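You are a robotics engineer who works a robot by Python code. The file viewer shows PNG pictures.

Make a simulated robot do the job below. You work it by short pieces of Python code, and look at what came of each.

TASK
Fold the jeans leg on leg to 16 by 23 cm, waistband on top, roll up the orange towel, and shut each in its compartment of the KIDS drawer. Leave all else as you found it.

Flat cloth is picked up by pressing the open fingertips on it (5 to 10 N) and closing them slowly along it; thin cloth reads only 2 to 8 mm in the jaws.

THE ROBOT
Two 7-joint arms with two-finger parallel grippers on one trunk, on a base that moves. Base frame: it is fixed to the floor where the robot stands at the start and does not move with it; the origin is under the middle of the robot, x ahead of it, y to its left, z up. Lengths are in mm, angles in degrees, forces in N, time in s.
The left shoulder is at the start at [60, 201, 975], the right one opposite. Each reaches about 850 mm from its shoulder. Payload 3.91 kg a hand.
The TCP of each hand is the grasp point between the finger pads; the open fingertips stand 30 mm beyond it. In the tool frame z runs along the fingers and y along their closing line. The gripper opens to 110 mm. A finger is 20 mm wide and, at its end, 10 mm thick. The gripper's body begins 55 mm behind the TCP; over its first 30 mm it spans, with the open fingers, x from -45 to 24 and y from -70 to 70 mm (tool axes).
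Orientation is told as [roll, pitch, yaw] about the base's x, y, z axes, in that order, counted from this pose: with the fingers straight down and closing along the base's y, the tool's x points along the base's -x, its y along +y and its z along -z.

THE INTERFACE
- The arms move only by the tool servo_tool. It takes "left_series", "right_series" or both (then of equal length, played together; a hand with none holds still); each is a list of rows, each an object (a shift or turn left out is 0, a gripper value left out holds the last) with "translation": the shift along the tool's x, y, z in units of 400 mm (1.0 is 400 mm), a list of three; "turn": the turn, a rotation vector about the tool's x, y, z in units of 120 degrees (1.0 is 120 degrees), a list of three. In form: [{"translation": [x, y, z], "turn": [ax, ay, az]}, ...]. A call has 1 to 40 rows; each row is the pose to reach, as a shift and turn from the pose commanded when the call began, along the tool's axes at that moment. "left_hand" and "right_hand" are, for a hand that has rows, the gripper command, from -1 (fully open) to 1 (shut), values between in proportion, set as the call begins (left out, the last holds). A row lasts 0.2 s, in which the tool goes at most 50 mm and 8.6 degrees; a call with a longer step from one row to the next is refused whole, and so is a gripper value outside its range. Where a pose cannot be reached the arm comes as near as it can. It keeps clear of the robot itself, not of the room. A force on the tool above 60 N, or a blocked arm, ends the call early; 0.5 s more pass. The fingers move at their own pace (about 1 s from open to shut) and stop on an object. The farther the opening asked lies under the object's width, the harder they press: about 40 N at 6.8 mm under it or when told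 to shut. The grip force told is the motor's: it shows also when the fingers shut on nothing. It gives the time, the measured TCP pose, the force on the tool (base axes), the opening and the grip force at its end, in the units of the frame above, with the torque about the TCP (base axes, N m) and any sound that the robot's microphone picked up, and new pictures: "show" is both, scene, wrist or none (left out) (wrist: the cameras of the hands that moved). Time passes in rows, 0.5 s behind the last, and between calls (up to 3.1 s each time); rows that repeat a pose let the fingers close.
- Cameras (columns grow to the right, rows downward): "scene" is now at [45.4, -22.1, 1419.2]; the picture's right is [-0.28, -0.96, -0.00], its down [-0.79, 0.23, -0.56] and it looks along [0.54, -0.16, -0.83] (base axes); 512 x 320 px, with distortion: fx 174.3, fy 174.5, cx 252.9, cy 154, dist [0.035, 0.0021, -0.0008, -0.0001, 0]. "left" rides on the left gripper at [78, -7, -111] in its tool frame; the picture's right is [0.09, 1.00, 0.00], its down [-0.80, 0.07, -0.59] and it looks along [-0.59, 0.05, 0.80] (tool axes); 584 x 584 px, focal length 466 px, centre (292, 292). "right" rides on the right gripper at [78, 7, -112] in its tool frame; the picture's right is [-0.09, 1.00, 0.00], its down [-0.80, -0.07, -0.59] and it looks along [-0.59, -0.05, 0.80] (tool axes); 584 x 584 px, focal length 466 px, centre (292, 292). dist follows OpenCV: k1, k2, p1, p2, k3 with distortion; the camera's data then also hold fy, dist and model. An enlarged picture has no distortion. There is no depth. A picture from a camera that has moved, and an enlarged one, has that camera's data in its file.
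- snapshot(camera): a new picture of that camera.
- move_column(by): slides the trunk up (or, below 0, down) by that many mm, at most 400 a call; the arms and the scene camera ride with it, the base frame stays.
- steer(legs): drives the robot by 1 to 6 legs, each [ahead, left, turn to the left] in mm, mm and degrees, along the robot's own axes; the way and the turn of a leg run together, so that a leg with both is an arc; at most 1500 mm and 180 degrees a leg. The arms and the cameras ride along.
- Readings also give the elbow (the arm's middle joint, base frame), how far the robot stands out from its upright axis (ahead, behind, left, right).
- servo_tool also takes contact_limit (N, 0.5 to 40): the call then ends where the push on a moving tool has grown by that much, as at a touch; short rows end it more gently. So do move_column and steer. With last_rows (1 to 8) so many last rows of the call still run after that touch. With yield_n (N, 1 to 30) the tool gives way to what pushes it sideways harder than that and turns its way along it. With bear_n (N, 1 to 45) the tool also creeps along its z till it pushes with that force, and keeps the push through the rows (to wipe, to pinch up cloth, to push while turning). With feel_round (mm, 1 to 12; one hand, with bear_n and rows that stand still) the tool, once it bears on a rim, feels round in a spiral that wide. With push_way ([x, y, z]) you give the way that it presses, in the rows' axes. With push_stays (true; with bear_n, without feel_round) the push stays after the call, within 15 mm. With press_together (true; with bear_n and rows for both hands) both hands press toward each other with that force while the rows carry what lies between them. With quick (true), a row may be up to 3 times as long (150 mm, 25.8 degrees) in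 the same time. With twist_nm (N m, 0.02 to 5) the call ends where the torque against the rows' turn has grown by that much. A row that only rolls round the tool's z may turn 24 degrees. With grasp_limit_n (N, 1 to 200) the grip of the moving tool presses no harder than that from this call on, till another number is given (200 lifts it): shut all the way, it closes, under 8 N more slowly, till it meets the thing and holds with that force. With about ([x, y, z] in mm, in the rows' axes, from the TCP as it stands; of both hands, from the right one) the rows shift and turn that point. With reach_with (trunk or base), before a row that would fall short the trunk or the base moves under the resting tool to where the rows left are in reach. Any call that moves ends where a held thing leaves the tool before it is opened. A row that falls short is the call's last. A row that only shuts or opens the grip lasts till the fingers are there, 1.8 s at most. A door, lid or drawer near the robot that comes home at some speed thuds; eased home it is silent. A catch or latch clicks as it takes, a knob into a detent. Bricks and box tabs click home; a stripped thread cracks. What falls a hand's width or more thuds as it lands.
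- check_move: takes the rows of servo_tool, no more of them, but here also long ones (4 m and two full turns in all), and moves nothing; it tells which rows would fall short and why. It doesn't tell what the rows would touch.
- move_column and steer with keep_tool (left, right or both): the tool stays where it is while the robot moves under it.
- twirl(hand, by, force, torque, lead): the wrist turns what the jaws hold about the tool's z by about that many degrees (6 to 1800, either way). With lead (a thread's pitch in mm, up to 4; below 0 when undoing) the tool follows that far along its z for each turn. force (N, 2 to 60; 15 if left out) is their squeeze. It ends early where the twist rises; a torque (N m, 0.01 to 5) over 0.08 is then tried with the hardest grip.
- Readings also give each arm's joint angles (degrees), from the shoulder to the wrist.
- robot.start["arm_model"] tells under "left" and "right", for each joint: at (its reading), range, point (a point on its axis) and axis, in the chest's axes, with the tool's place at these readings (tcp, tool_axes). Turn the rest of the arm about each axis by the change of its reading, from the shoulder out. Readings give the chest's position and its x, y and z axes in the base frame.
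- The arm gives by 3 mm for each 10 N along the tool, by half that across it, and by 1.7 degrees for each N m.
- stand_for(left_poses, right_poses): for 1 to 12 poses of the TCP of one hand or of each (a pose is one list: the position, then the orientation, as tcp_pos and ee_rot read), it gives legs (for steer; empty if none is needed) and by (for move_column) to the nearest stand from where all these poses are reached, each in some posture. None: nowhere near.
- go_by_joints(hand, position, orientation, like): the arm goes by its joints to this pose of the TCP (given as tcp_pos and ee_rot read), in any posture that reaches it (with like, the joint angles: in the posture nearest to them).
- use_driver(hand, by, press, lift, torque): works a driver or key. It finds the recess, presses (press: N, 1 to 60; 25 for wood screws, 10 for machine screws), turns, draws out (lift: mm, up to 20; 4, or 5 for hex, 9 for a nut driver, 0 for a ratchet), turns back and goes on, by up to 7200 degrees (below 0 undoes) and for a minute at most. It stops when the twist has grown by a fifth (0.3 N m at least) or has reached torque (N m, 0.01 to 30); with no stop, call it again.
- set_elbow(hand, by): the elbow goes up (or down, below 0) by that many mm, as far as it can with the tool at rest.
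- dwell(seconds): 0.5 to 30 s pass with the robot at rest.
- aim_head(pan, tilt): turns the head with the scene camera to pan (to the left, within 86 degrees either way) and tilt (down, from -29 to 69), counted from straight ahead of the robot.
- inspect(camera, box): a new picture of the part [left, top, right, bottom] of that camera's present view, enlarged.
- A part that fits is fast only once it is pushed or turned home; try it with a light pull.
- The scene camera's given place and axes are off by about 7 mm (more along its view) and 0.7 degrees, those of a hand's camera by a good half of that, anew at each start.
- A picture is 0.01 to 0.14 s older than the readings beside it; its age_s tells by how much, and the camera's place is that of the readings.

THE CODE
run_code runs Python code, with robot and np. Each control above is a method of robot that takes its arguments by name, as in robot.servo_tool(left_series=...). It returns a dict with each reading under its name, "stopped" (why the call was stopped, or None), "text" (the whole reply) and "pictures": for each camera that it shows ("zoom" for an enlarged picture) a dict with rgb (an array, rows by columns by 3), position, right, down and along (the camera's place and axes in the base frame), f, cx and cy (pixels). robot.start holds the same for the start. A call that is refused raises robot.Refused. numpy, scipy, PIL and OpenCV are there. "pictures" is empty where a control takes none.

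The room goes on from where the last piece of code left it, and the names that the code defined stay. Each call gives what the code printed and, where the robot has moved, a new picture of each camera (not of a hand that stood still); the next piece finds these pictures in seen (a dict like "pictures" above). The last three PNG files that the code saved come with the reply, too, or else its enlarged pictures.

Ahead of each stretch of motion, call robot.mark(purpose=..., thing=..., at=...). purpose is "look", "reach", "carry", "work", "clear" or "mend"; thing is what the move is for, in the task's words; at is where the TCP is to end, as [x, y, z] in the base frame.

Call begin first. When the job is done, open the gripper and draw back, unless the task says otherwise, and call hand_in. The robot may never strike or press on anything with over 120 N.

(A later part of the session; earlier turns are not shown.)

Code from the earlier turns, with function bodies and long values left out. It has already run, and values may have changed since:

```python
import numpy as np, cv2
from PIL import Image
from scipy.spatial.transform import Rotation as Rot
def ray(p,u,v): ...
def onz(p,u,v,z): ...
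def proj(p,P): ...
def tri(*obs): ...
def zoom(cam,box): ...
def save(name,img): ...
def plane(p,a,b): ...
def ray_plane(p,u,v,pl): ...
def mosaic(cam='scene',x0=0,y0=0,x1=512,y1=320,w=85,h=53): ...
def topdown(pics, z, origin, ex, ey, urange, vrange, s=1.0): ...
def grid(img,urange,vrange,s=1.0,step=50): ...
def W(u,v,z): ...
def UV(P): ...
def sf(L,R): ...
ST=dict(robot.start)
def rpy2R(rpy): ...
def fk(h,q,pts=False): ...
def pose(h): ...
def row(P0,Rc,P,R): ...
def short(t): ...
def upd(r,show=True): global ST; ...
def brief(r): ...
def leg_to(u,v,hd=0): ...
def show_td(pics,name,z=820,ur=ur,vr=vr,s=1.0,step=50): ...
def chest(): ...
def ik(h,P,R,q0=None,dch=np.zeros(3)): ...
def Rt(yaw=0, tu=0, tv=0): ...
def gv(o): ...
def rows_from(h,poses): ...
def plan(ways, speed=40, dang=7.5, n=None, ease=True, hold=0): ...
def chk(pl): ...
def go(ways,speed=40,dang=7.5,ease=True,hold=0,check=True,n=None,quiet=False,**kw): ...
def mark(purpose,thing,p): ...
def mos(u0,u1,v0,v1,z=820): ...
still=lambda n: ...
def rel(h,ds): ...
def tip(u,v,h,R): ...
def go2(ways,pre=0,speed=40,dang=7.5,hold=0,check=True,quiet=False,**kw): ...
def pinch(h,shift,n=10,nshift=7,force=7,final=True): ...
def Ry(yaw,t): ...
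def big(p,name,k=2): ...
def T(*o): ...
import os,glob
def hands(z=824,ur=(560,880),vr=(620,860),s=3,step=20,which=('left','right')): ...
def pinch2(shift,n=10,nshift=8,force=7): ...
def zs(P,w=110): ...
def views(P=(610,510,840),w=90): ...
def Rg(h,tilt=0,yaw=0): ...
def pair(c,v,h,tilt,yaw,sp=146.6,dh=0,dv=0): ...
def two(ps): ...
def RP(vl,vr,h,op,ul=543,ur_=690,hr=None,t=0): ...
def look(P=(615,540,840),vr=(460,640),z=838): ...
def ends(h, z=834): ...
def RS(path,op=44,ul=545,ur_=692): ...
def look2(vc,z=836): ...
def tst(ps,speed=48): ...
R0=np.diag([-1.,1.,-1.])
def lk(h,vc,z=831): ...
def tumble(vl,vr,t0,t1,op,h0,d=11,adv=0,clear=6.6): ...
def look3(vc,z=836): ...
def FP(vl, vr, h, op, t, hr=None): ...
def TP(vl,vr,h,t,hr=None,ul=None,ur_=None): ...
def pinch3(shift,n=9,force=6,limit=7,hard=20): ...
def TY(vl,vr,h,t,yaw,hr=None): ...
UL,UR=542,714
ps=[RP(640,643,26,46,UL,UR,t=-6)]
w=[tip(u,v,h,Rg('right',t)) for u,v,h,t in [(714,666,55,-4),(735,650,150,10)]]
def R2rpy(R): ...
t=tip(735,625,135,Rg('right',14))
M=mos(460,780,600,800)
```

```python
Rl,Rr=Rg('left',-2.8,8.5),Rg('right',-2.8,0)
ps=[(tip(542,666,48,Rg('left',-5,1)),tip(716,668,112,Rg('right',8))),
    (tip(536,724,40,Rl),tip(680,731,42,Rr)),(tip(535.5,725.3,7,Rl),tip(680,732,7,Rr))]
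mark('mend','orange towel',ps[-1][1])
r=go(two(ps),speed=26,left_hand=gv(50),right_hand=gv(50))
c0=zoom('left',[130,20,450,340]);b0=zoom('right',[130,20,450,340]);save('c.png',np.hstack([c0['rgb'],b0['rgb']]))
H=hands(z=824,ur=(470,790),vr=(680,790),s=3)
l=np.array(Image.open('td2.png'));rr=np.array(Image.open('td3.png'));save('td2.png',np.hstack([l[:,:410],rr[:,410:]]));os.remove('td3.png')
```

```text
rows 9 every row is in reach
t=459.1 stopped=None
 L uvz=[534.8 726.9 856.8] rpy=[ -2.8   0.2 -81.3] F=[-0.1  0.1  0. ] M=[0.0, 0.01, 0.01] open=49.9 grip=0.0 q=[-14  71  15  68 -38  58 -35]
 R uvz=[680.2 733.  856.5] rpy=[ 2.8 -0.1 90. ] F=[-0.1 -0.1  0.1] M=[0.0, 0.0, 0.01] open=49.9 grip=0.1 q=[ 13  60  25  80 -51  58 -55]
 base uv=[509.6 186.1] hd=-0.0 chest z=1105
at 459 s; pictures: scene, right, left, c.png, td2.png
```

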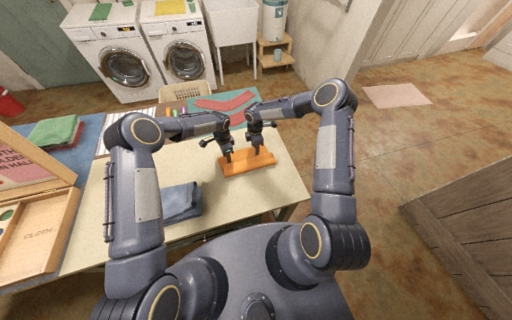

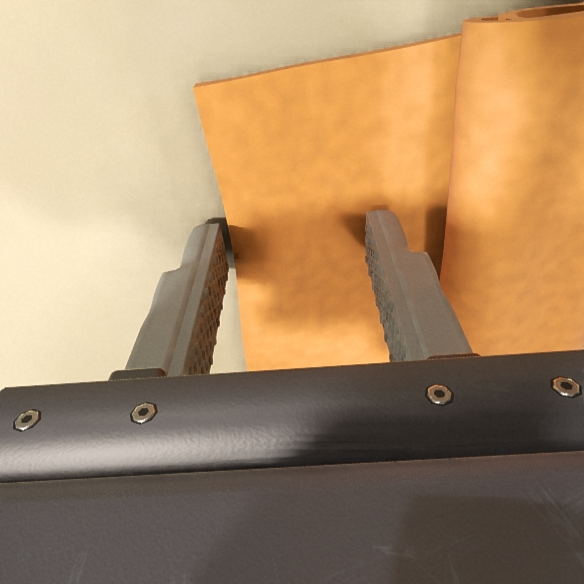

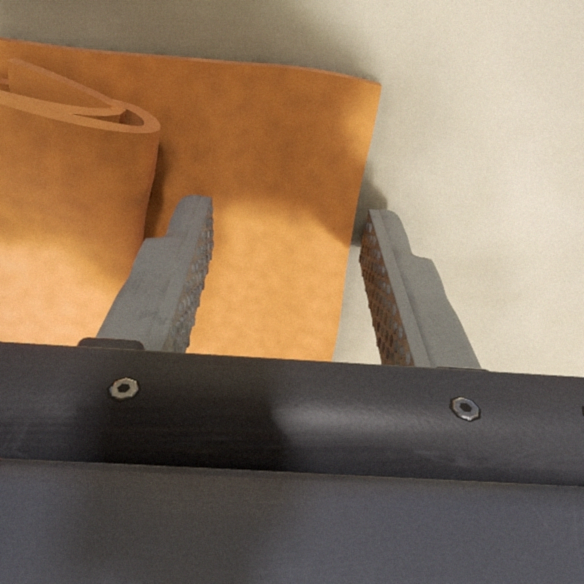

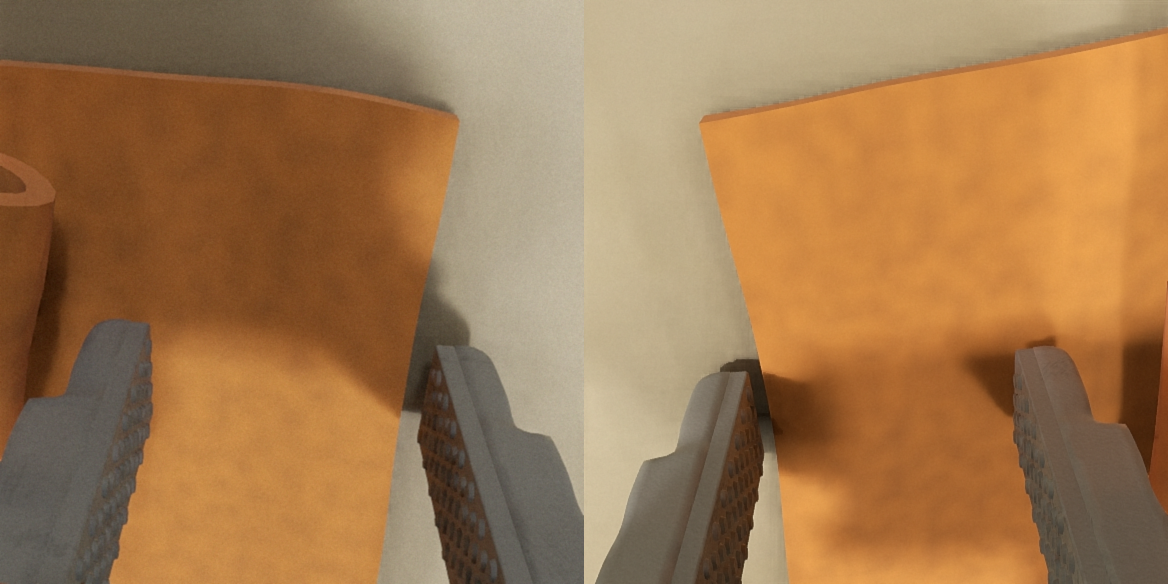

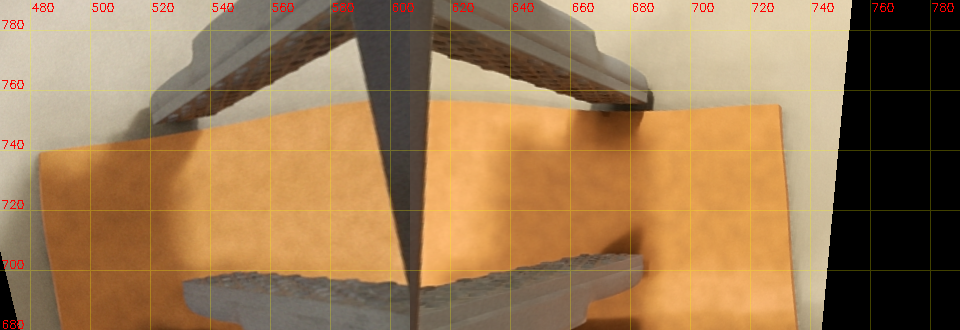

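```python
r=pinch2((0,-8,0),n=12,nshift=12)
A,C,B=look3(725,z=830)
```

```text
t=460.2 stopped=None
 L uvz=[535.2 726.8 851.6] rpy=[ -2.9   0.1 -81.4] F=[-1.4 -0.8  8.4] M=[-0.04, 0.14, 0.01] open=49.6 grip=0.1 q=[-14  72  15  68 -39  58 -36]
 R uvz=[679.6 732.9 851.4] rpy=[ 2.9 -0.1 90. ] F=[0.  0.  6.8] M=[-0.08, 0.11, 0.01] open=49.9 grip=0.1 q=[ 13  61  24  80 -51  58 -55]
 base uv=[509.6 186.1] hd=-0.0 chest z=1105
t=466.3 stopped=None
 L uvz=[536.1 719.5 852.6] rpy=[ -2.7  -0.1 -81.4] F=[0.8 2.1 6.3] M=[-0.01, 0.04, 0.0] open=6.4 grip=19.6 q=[-14  71  15  70 -39  57 -34]
 R uvz=[679.5 725.9 852.3] rpy=[ 2.7  0.  89.8] F=[-1.2  1.5  6.4] M=[0.01, -0.01, 0.01] open=13.0 grip=4.9 q=[ 13  60  24  82 -51  56 -54]
 base uv=[509.6 186.1] hd=-0.0 chest z=1105
t=467.1 stopped=None
 L uvz=[536.1 719.3 852.6] rpy=[ -2.7  -0.1 -81.4] F=[1.  1.9 6. ] M=[0.0, 0.06, 0.0] open=6.4 grip=19.8 q=[-14  71  15  70 -39  57 -34]
 R uvz=[679.4 724.6 852.4] rpy=[ 2.7 -0.1 89.8] F=[-0.3 -0.4  7.2] M=[-0.05, 0.03, 0.01] open=4.9 grip=24.5 q=[ 13  60  24  82 -51  56 -54]
 base uv=[509.6 186.1] hd=-0.1 chest z=1105
at 467 s; pictures: scene, right, left, a.png, b.png, td2.png
```

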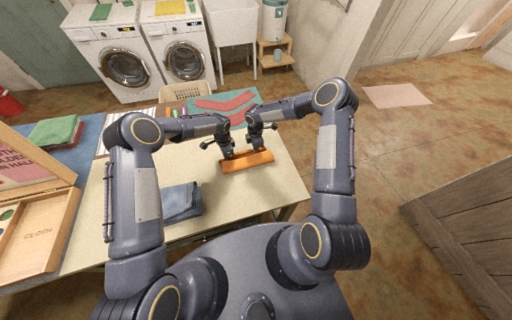

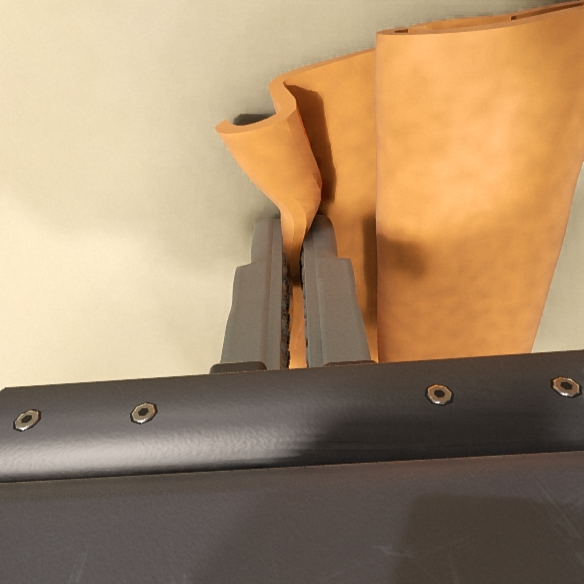

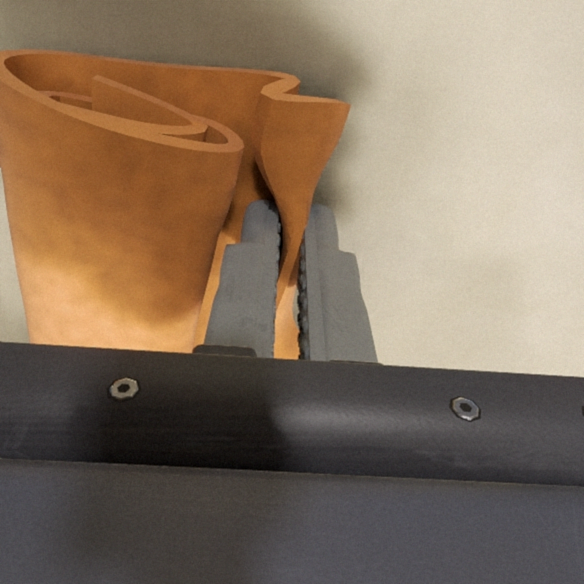

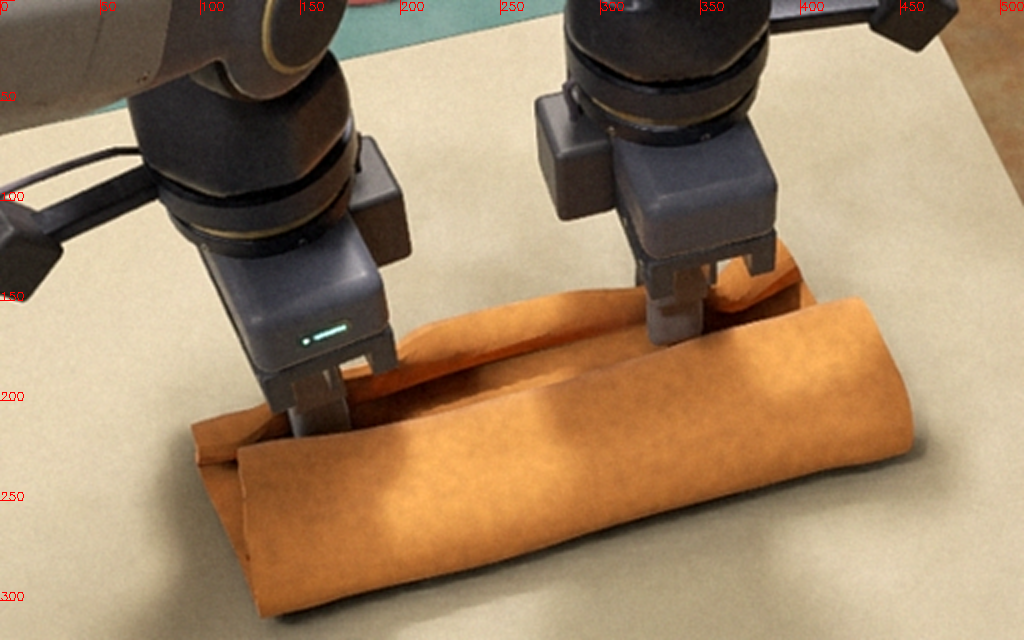

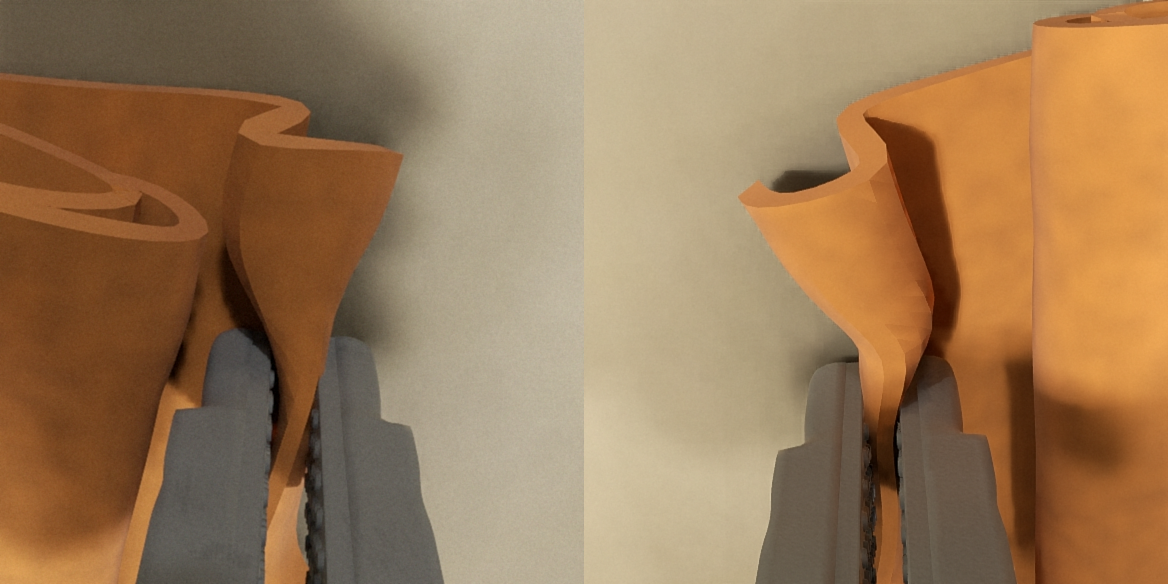

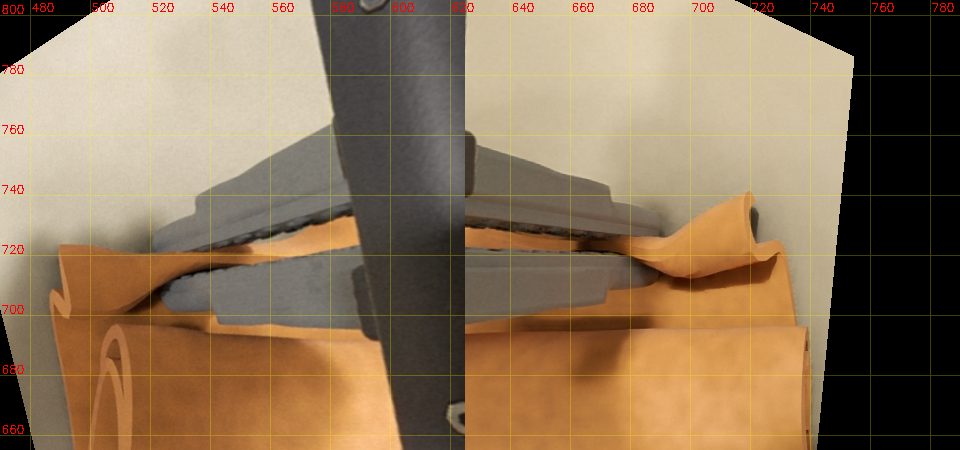

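```python
ps=[pair(c,v,h,t,0,144) for c,v,h,t in [(610,725,50,0),(618,780,200,10),(626,862,366,25)]]
mark('mend','orange towel',ps[-1][1])
r=go(two(ps),speed=34,hold=3)
_=views((626,860,1030),w=150)
```

```text
rows 16 every row is in reach
t=470.5 stopped=None
 L uvz=[ 554.7  849.1 1210. ] rpy=[ 24.8   0.2 -90.2] F=[ 0.7  0.5 -0.4] M=[-0.08, 0.11, 0.0] open=4.3 grip=40.7 q=[-30  63  15  20 -44  87 -60]
 R uvz=[ 698.6  850.7 1209.9] rpy=[-24.6  -0.1  90. ] F=[-1.2 -0.7 -0.7] M=[-0.02, 0.01, 0.0] open=4.3 grip=39.7 q=[  1  42  32  48 -48  78 -70]
 base uv=[509.6 186.1] hd=-0.0 chest z=1105
at 473 s; pictures: scene, right, left, a.png, b.png
```

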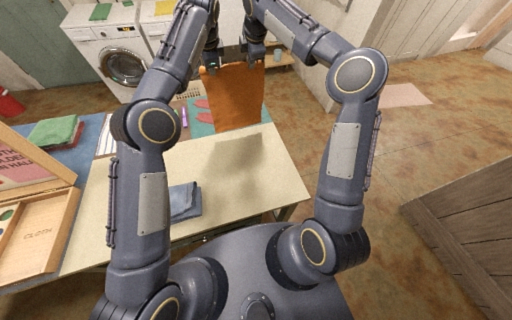

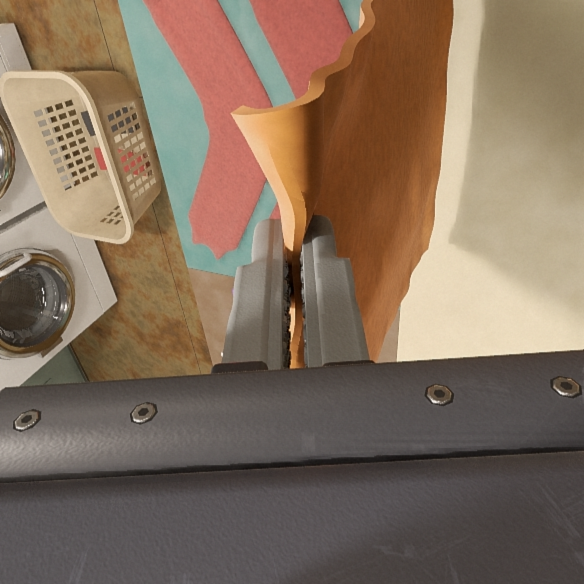

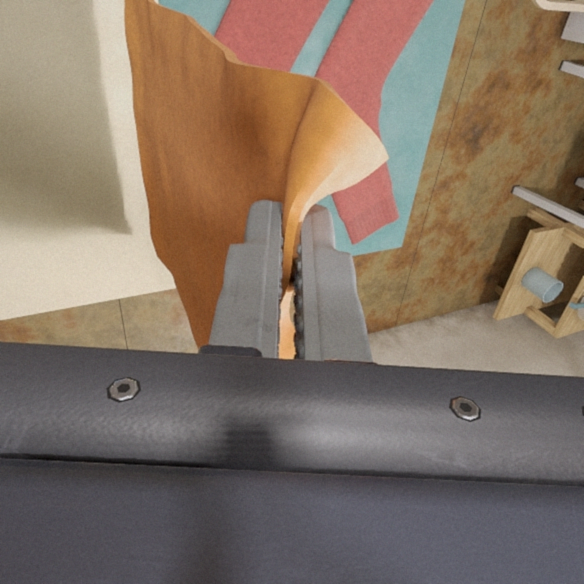

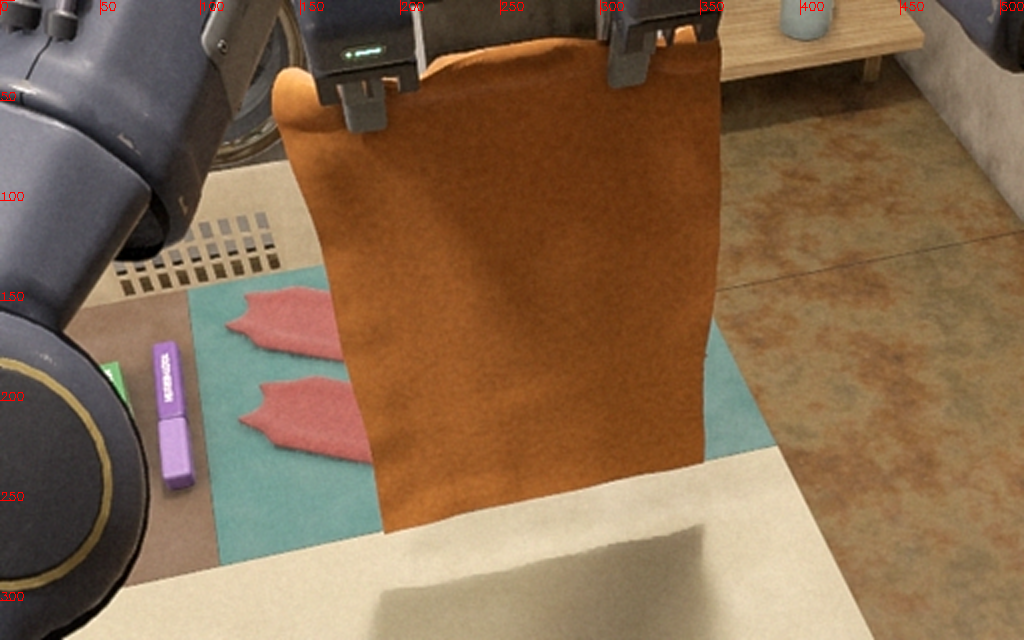

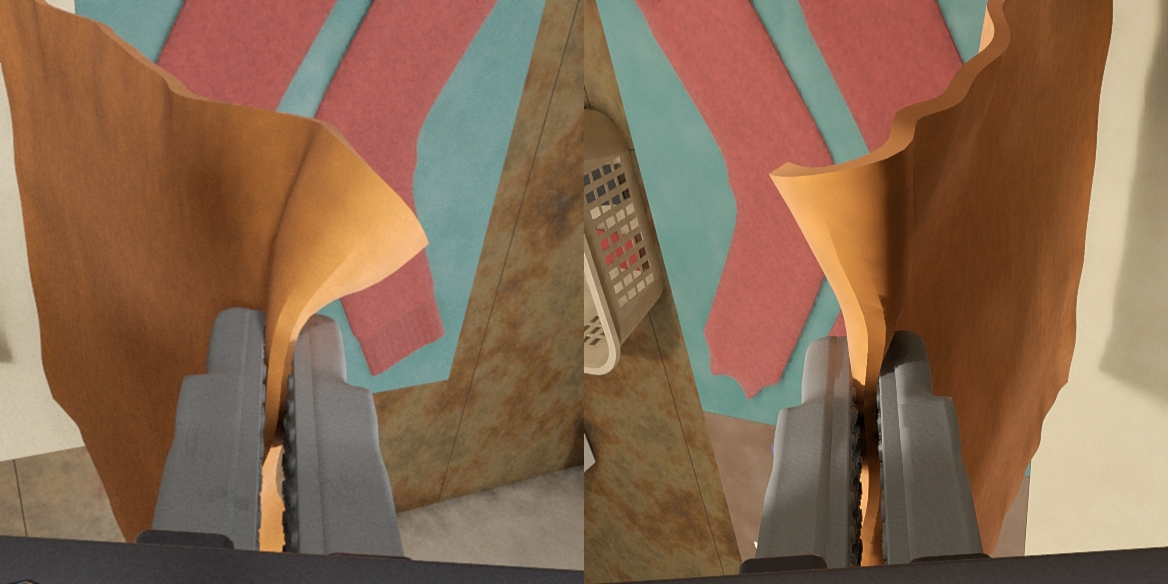

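```python
ps=[pair(626,*x,0,144) for x in [(878,330,24),(847,293,20),(785,251,18),(658,136,14),(560,45,8),(528,14,0),(527,8,-3)]]
mark('work','orange towel',ps[-1][1])
r=go(two(ps),speed=32,hold=1)
c0=zoom('left',[130,20,450,340]);b0=zoom('right',[130,20,450,340]);save('c.png',np.hstack([c0['rgb'],b0['rgb']]))
ps=[pair(626,535,8,-3,0,144)]
r=go2(two(ps),pre=1,speed=5,hold=2,left_hand=gv(21),right_hand=gv(21))
A,C,B=look3(545,z=832);os.remove('td2.png')
```

```text
rows 18 every row is in reach
t=478.0 stopped=None
 L uvz=[554.6 528.7 857.8] rpy=[ -2.8   0.  -89.8] F=[ 1.5  0.3 -0.1] M=[0.05, -0.09, 0.02] open=4.3 grip=39.9 q=[-25  59  15 108 -48  39 -11]
 R uvz=[699.2 529.7 857.1] rpy=[ 2.2  0.1 90.1] F=[-1.4 -0.1  0.1] M=[0.04, -0.13, 0.0] open=4.3 grip=39.5 q=[ 15  41  17 126 -67  35 -28]
 base uv=[509.6 186.1] hd=-0.1 chest z=1104
rows 6 every row is in reach
t=479.7 stopped=None
 L uvz=[553.5 537.  857.9] rpy=[ -2.9   0.  -90.3] F=[ 0.1  0.3 -0.3] M=[0.0, 0.06, 0.02] open=21.2 grip=0.1 q=[-24  60  15 107 -48  40 -13]
 R uvz=[698.  536.8 858.3] rpy=[ 3.5  0.2 90. ] F=[-0.1 -0.3  0. ] M=[-0.01, -0.02, 0.01] open=21.5 grip=0.1 q=[ 16  42  19 124 -64  37 -32]
 base uv=[509.6 186.1] hd=-0.0 chest z=1104
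at 480 s; pictures: scene, right, left, c.png, a.png, b.png
```

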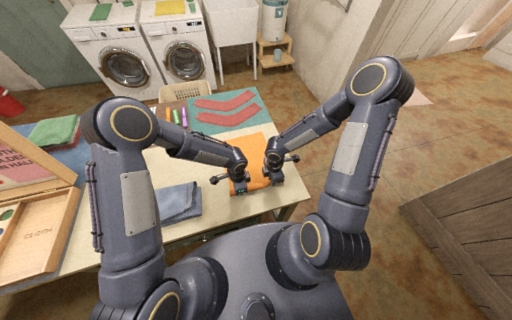

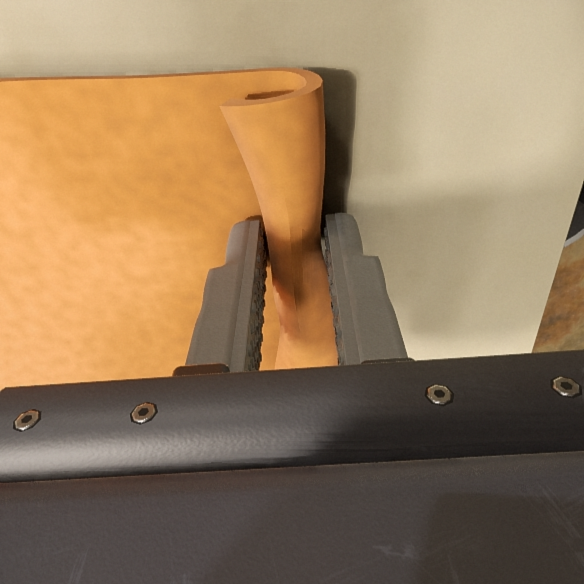

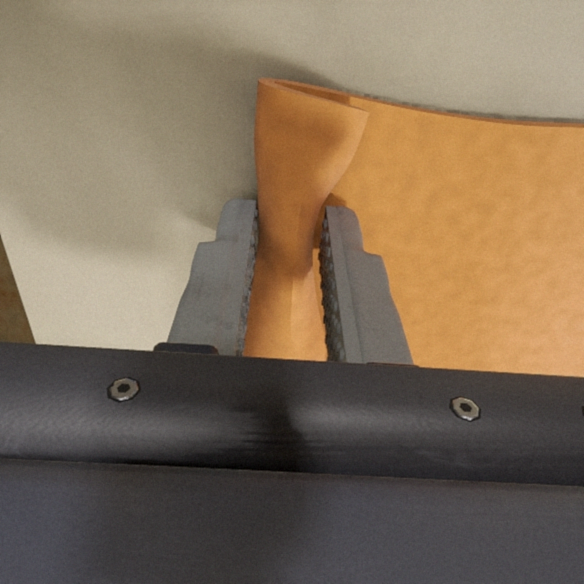

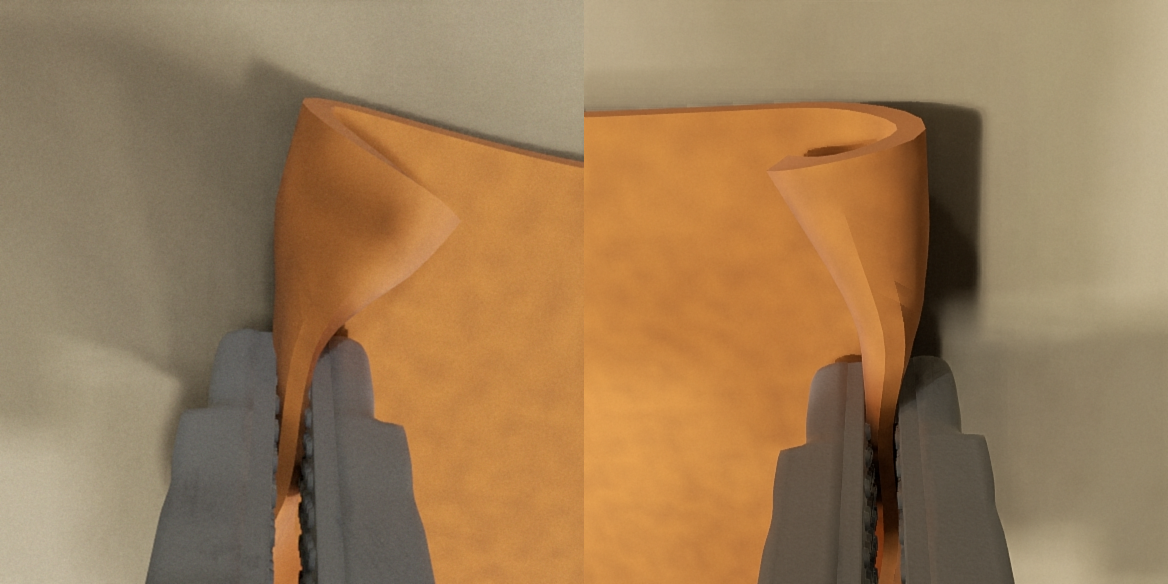

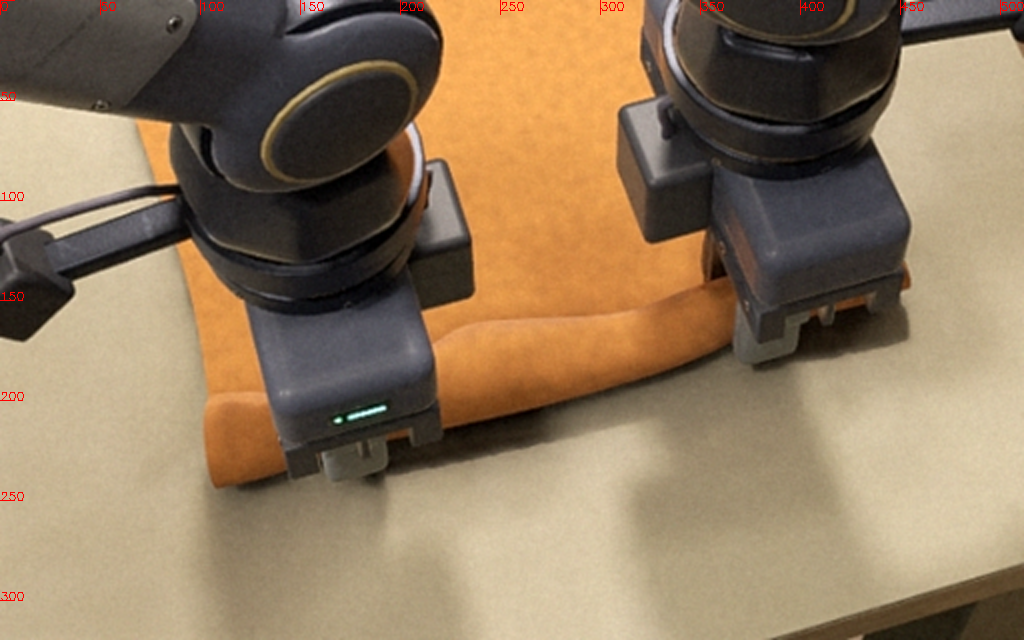

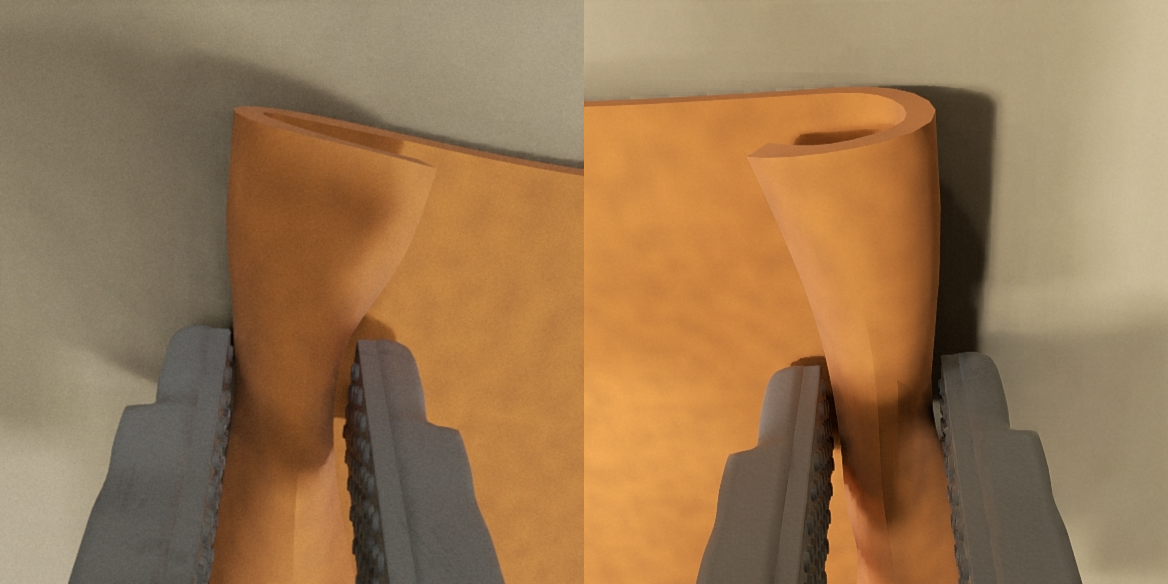

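```python
print(UL,UR)
for h in ['left','right']:
    p,R=pose(h); print(h,UV(p))
```

```text
542 714
left [553.5 537.  857.9]
right [698.  536.8 858.3]
at 480 s; pictures: none, as the robot has not moved
```

```python
look3(545,830);print()
```

```text
at 480 s; pictures: a.png, b.png, td2.png
```

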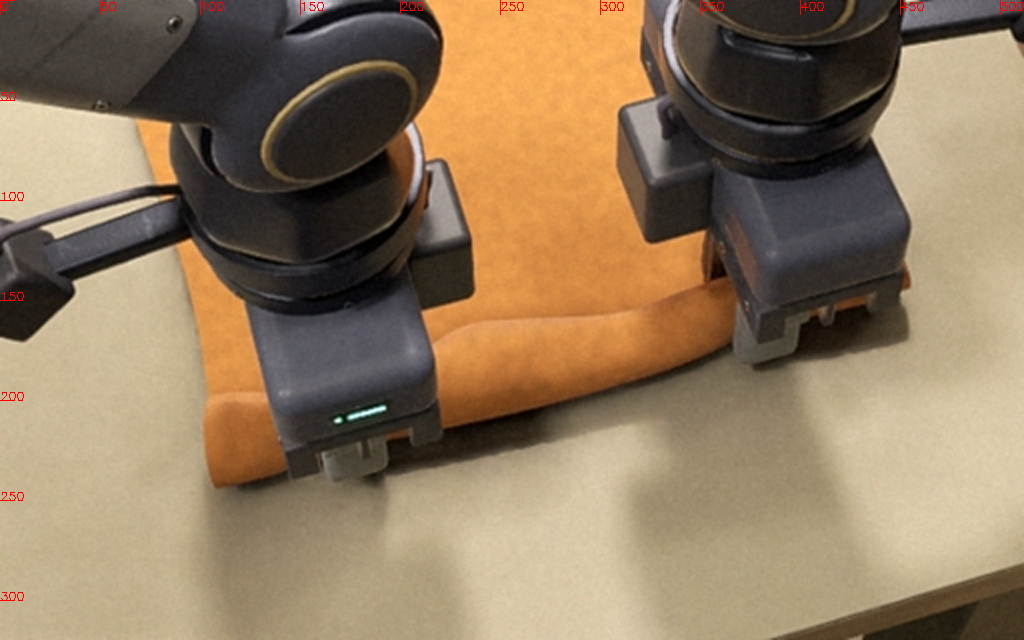

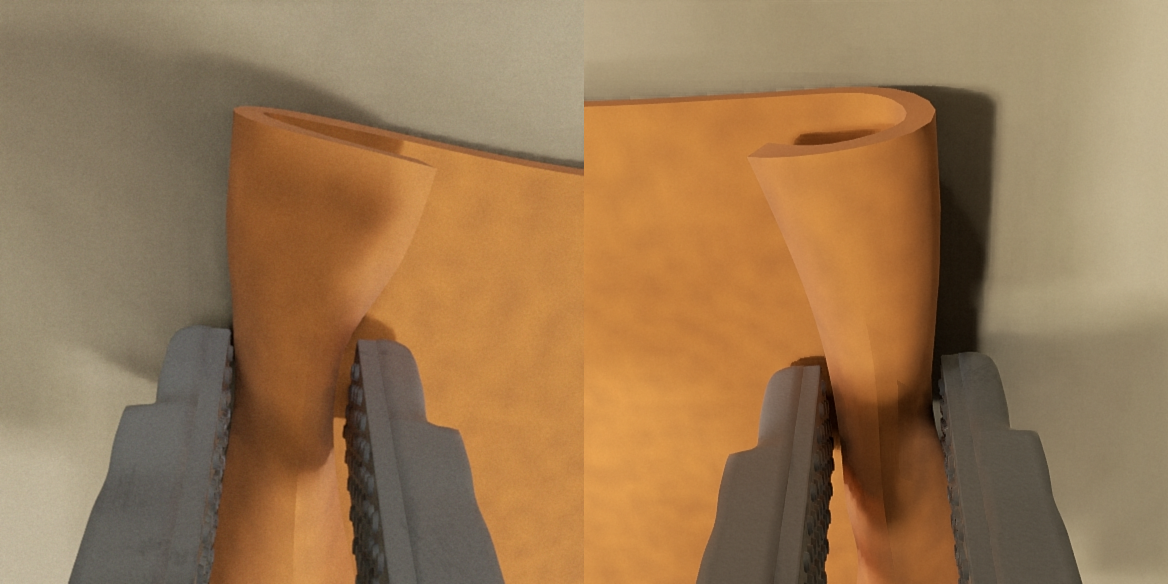

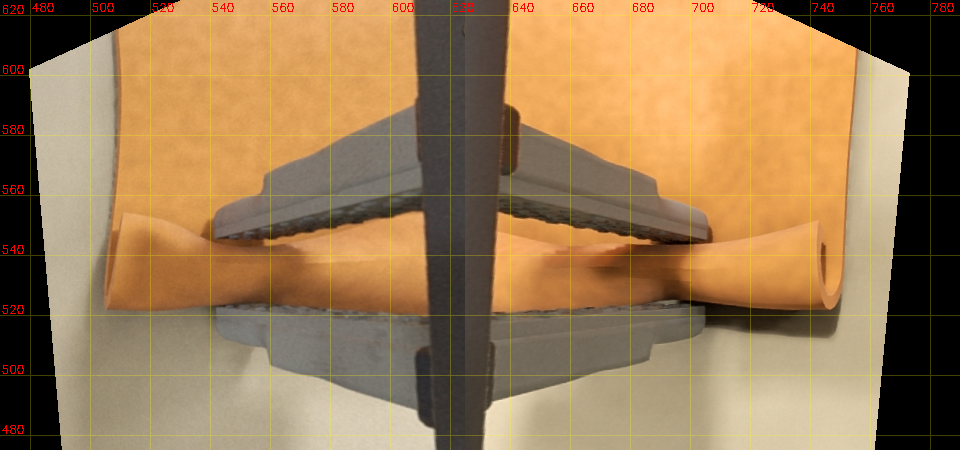

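```python
V0=525; UL,UR=553.5,698
mark('work','orange towel',(UL,V0+21+18,868))
ps=[RP(V0+d,V0+d,h,36,UL,UR) for d,h in [(0,10),(4,14),(11,17),(21,18)]]
go(two(ps),speed=6,left_hand=gv(36),right_hand=gv(36))
look3(560,832);print()
```

```text
rows 6 every row is in reach
t=481.2 stopped=None
 L uvz=[553.7 563.8 867.8] rpy=[ -0.4  -0.1 -89.9] F=[ 0.1 -0.1 -0.2] M=[0.02, 0.01, 0.0] open=36.2 grip=0.0 q=[-23  59  15 104 -48  41 -15]
 R uvz=[697.8 563.8 867.4] rpy=[ 0.3 -0.5 90. ] F=[-0.1 -0.4  0.1] M=[0.0, -0.05, 0.01] open=36.5 grip=0.1 q=[ 16  41  20 122 -63  37 -34]
 base uv=[509.6 186.1] hd=-0.0 chest z=1104
at 481 s; pictures: scene, right, left, a.png, b.png, td2.png
```

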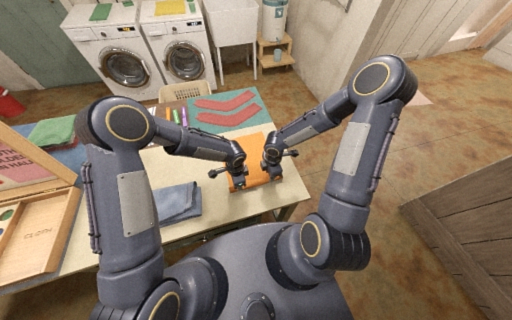

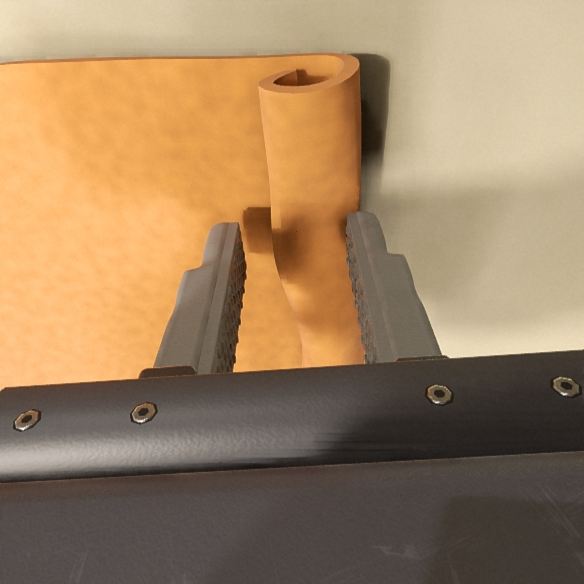

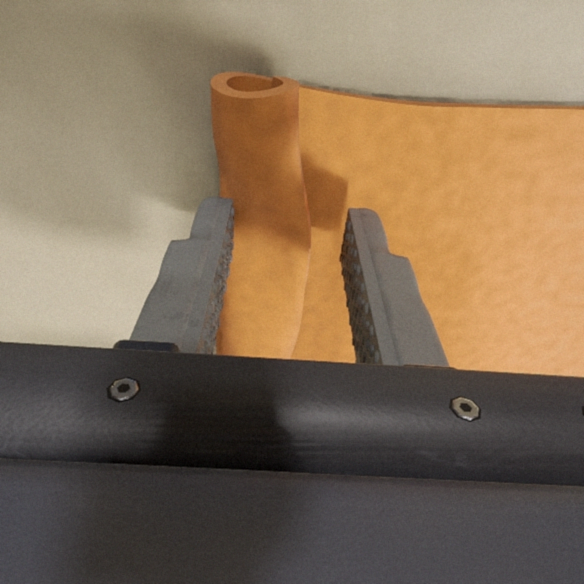

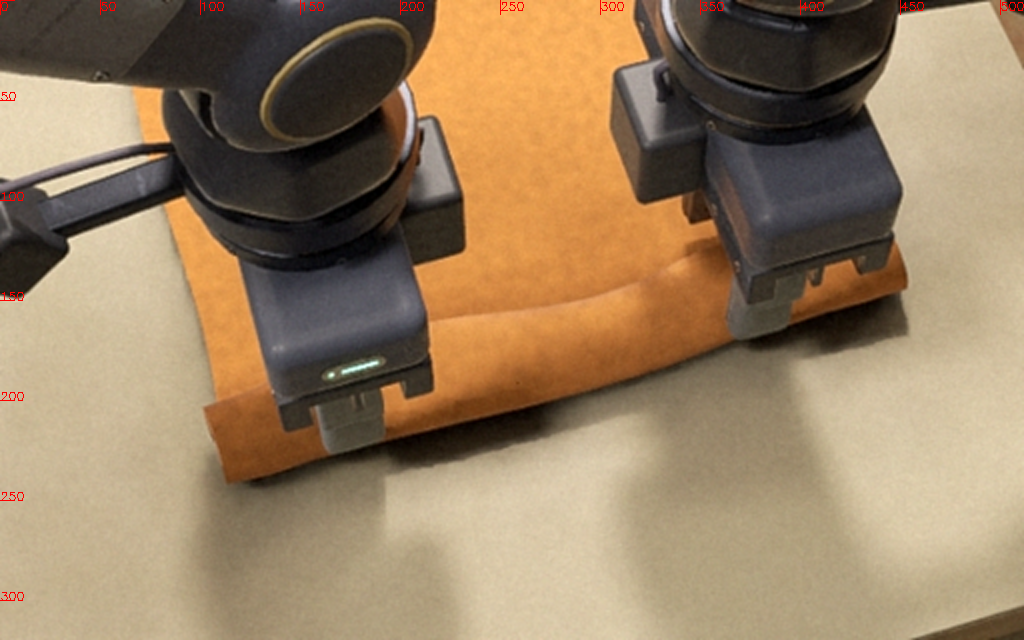

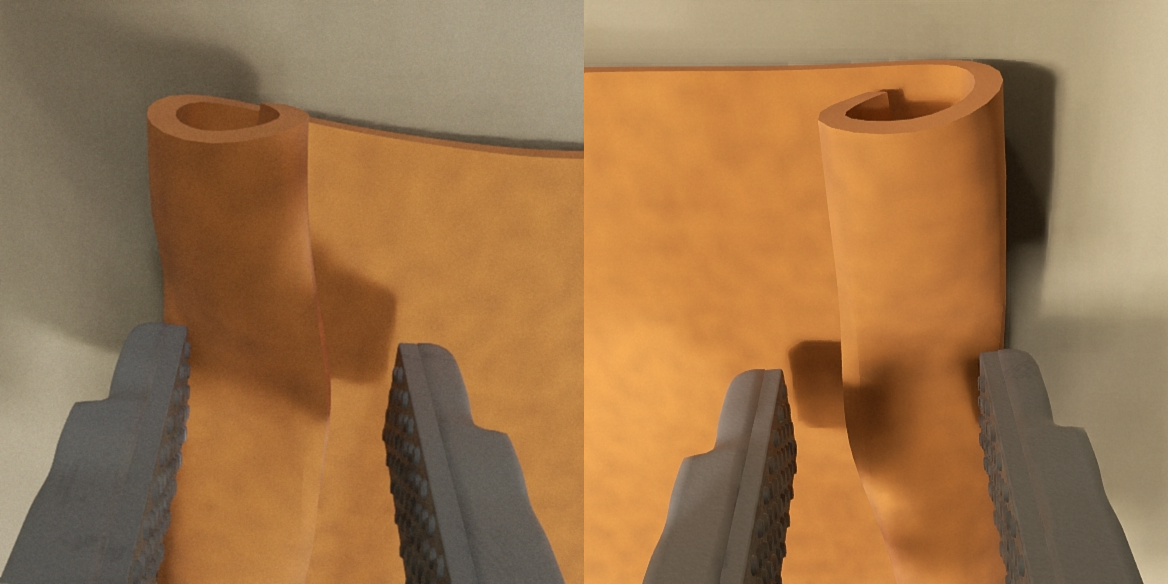

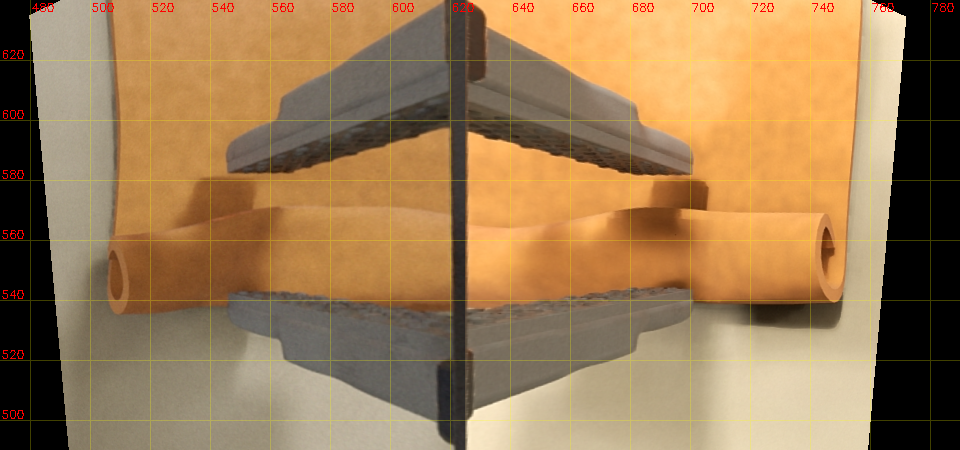

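```python
mark('work','orange towel',(UL,V0+39+18,868))
ps=[RP(V0+d,V0+d,h,36,UL,UR) for d,h in [(31,18),(39,17.7)]]
go(two(ps),speed=6)
look3(570,832);print()
```

```text
rows 5 every row is in reach
t=482.6 stopped=None
 L uvz=[553.3 582.  867.5] rpy=[  0.   -0.2 -89.8] F=[ 0.1 -0.1  0.1] M=[0.01, 0.0, 0.02] open=36.2 grip=0.0 q=[-22  59  15 101 -48  42 -17]
 R uvz=[698.8 582.1 867.8] rpy=[ 0.   0.1 90. ] F=[-0.2 -0.6 -0.1] M=[0.01, -0.05, 0.01] open=36.5 grip=0.0 q=[ 16  42  20 118 -62  39 -36]
 base uv=[509.6 186.1] hd=-0.0 chest z=1104
at 483 s; pictures: scene, right, left, a.png, b.png, td2.png
```

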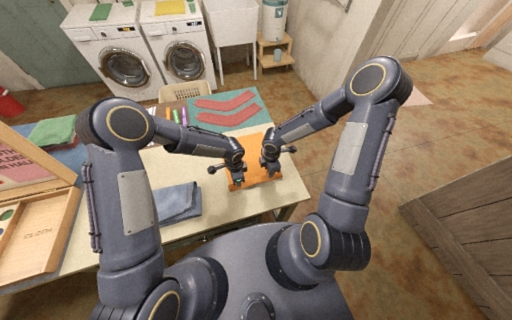

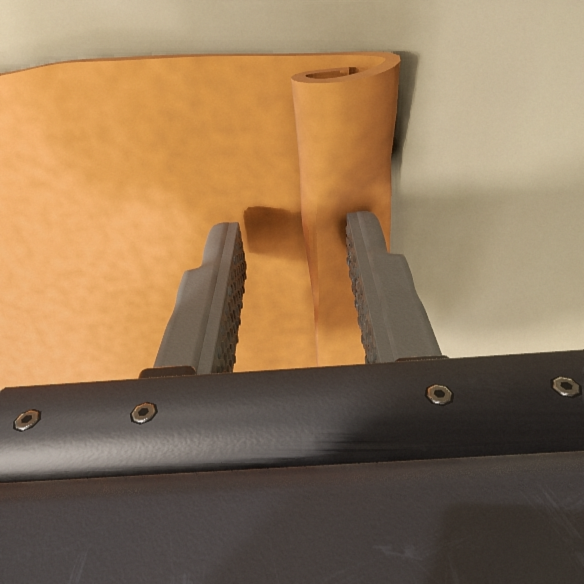

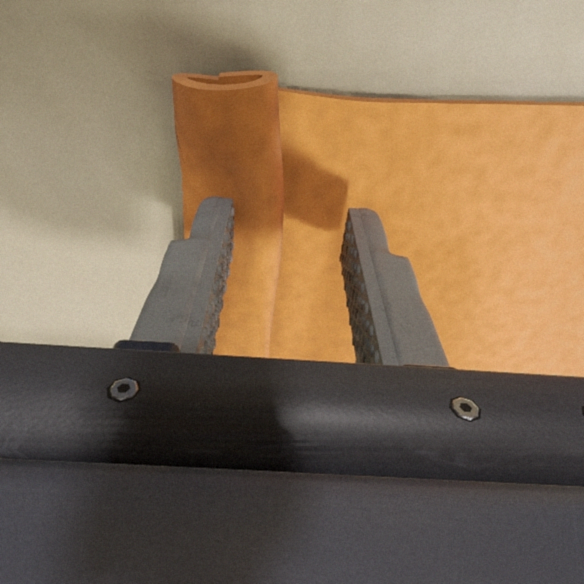

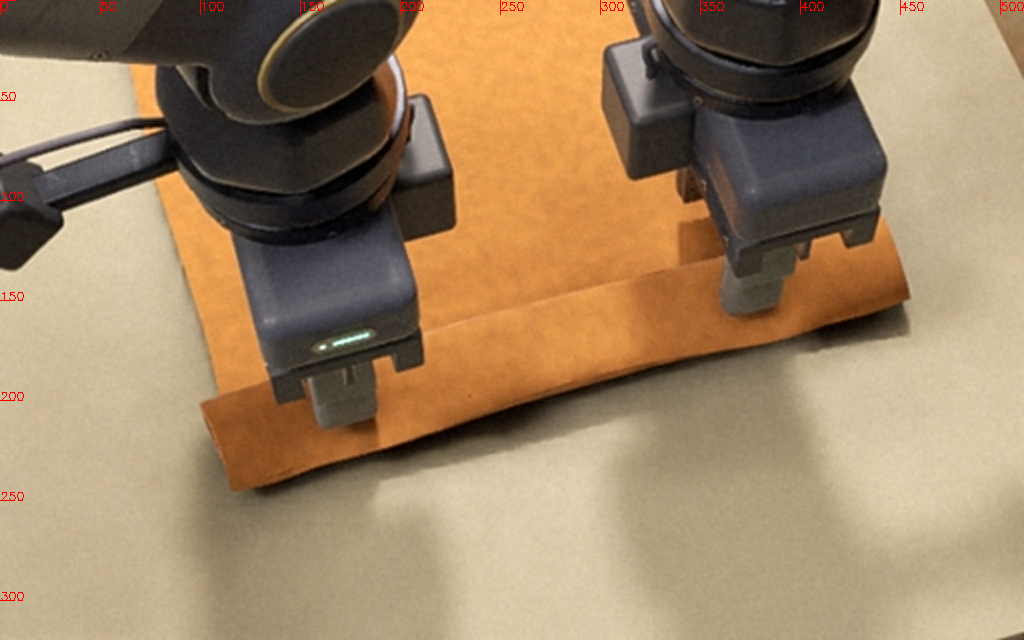

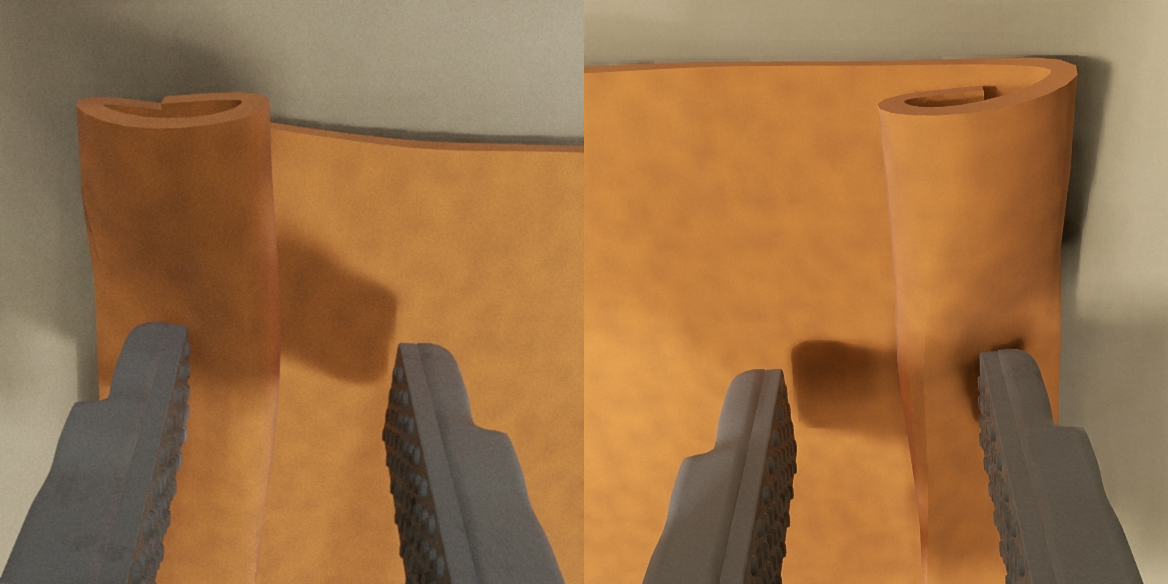

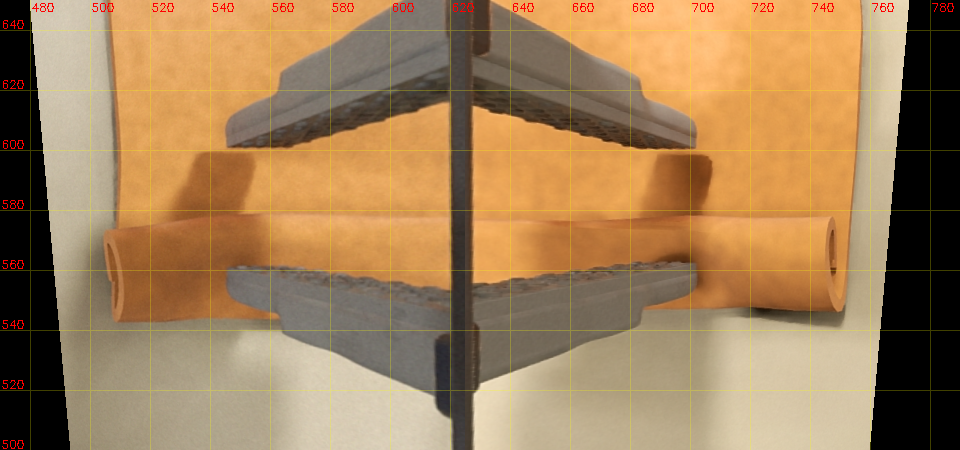

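```python
mark('work','orange towel',(UL,V0+56+18,868))
ps=[RP(V0+d,V0+d,h,36,UL,UR) for d,h in [(48,17.3),(57,17.6)]]
go(two(ps),speed=6)
look3(575,832);print()
```

```text
rows 5 every row is in reach
t=484.2 stopped=None
 L uvz=[553.6 599.9 867.4] rpy=[  0.1   0.3 -89.9] F=[ 0.2  0.5 -0.1] M=[-0.01, 0.09, 0.01] open=36.2 grip=0.1 q=[-21  60  15  97 -47  44 -20]
 R uvz=[697.8 600.1 867.5] rpy=[ 0.   0.1 90.1] F=[-0.  -0.1  0.1] M=[0.0, 0.0, 0.01] open=36.5 grip=0.1 q=[ 16  44  21 114 -60  41 -38]
 base uv=[509.6 186.1] hd=-0.0 chest z=1104
at 484 s; pictures: scene, right, left, a.png, b.png, td2.png
```

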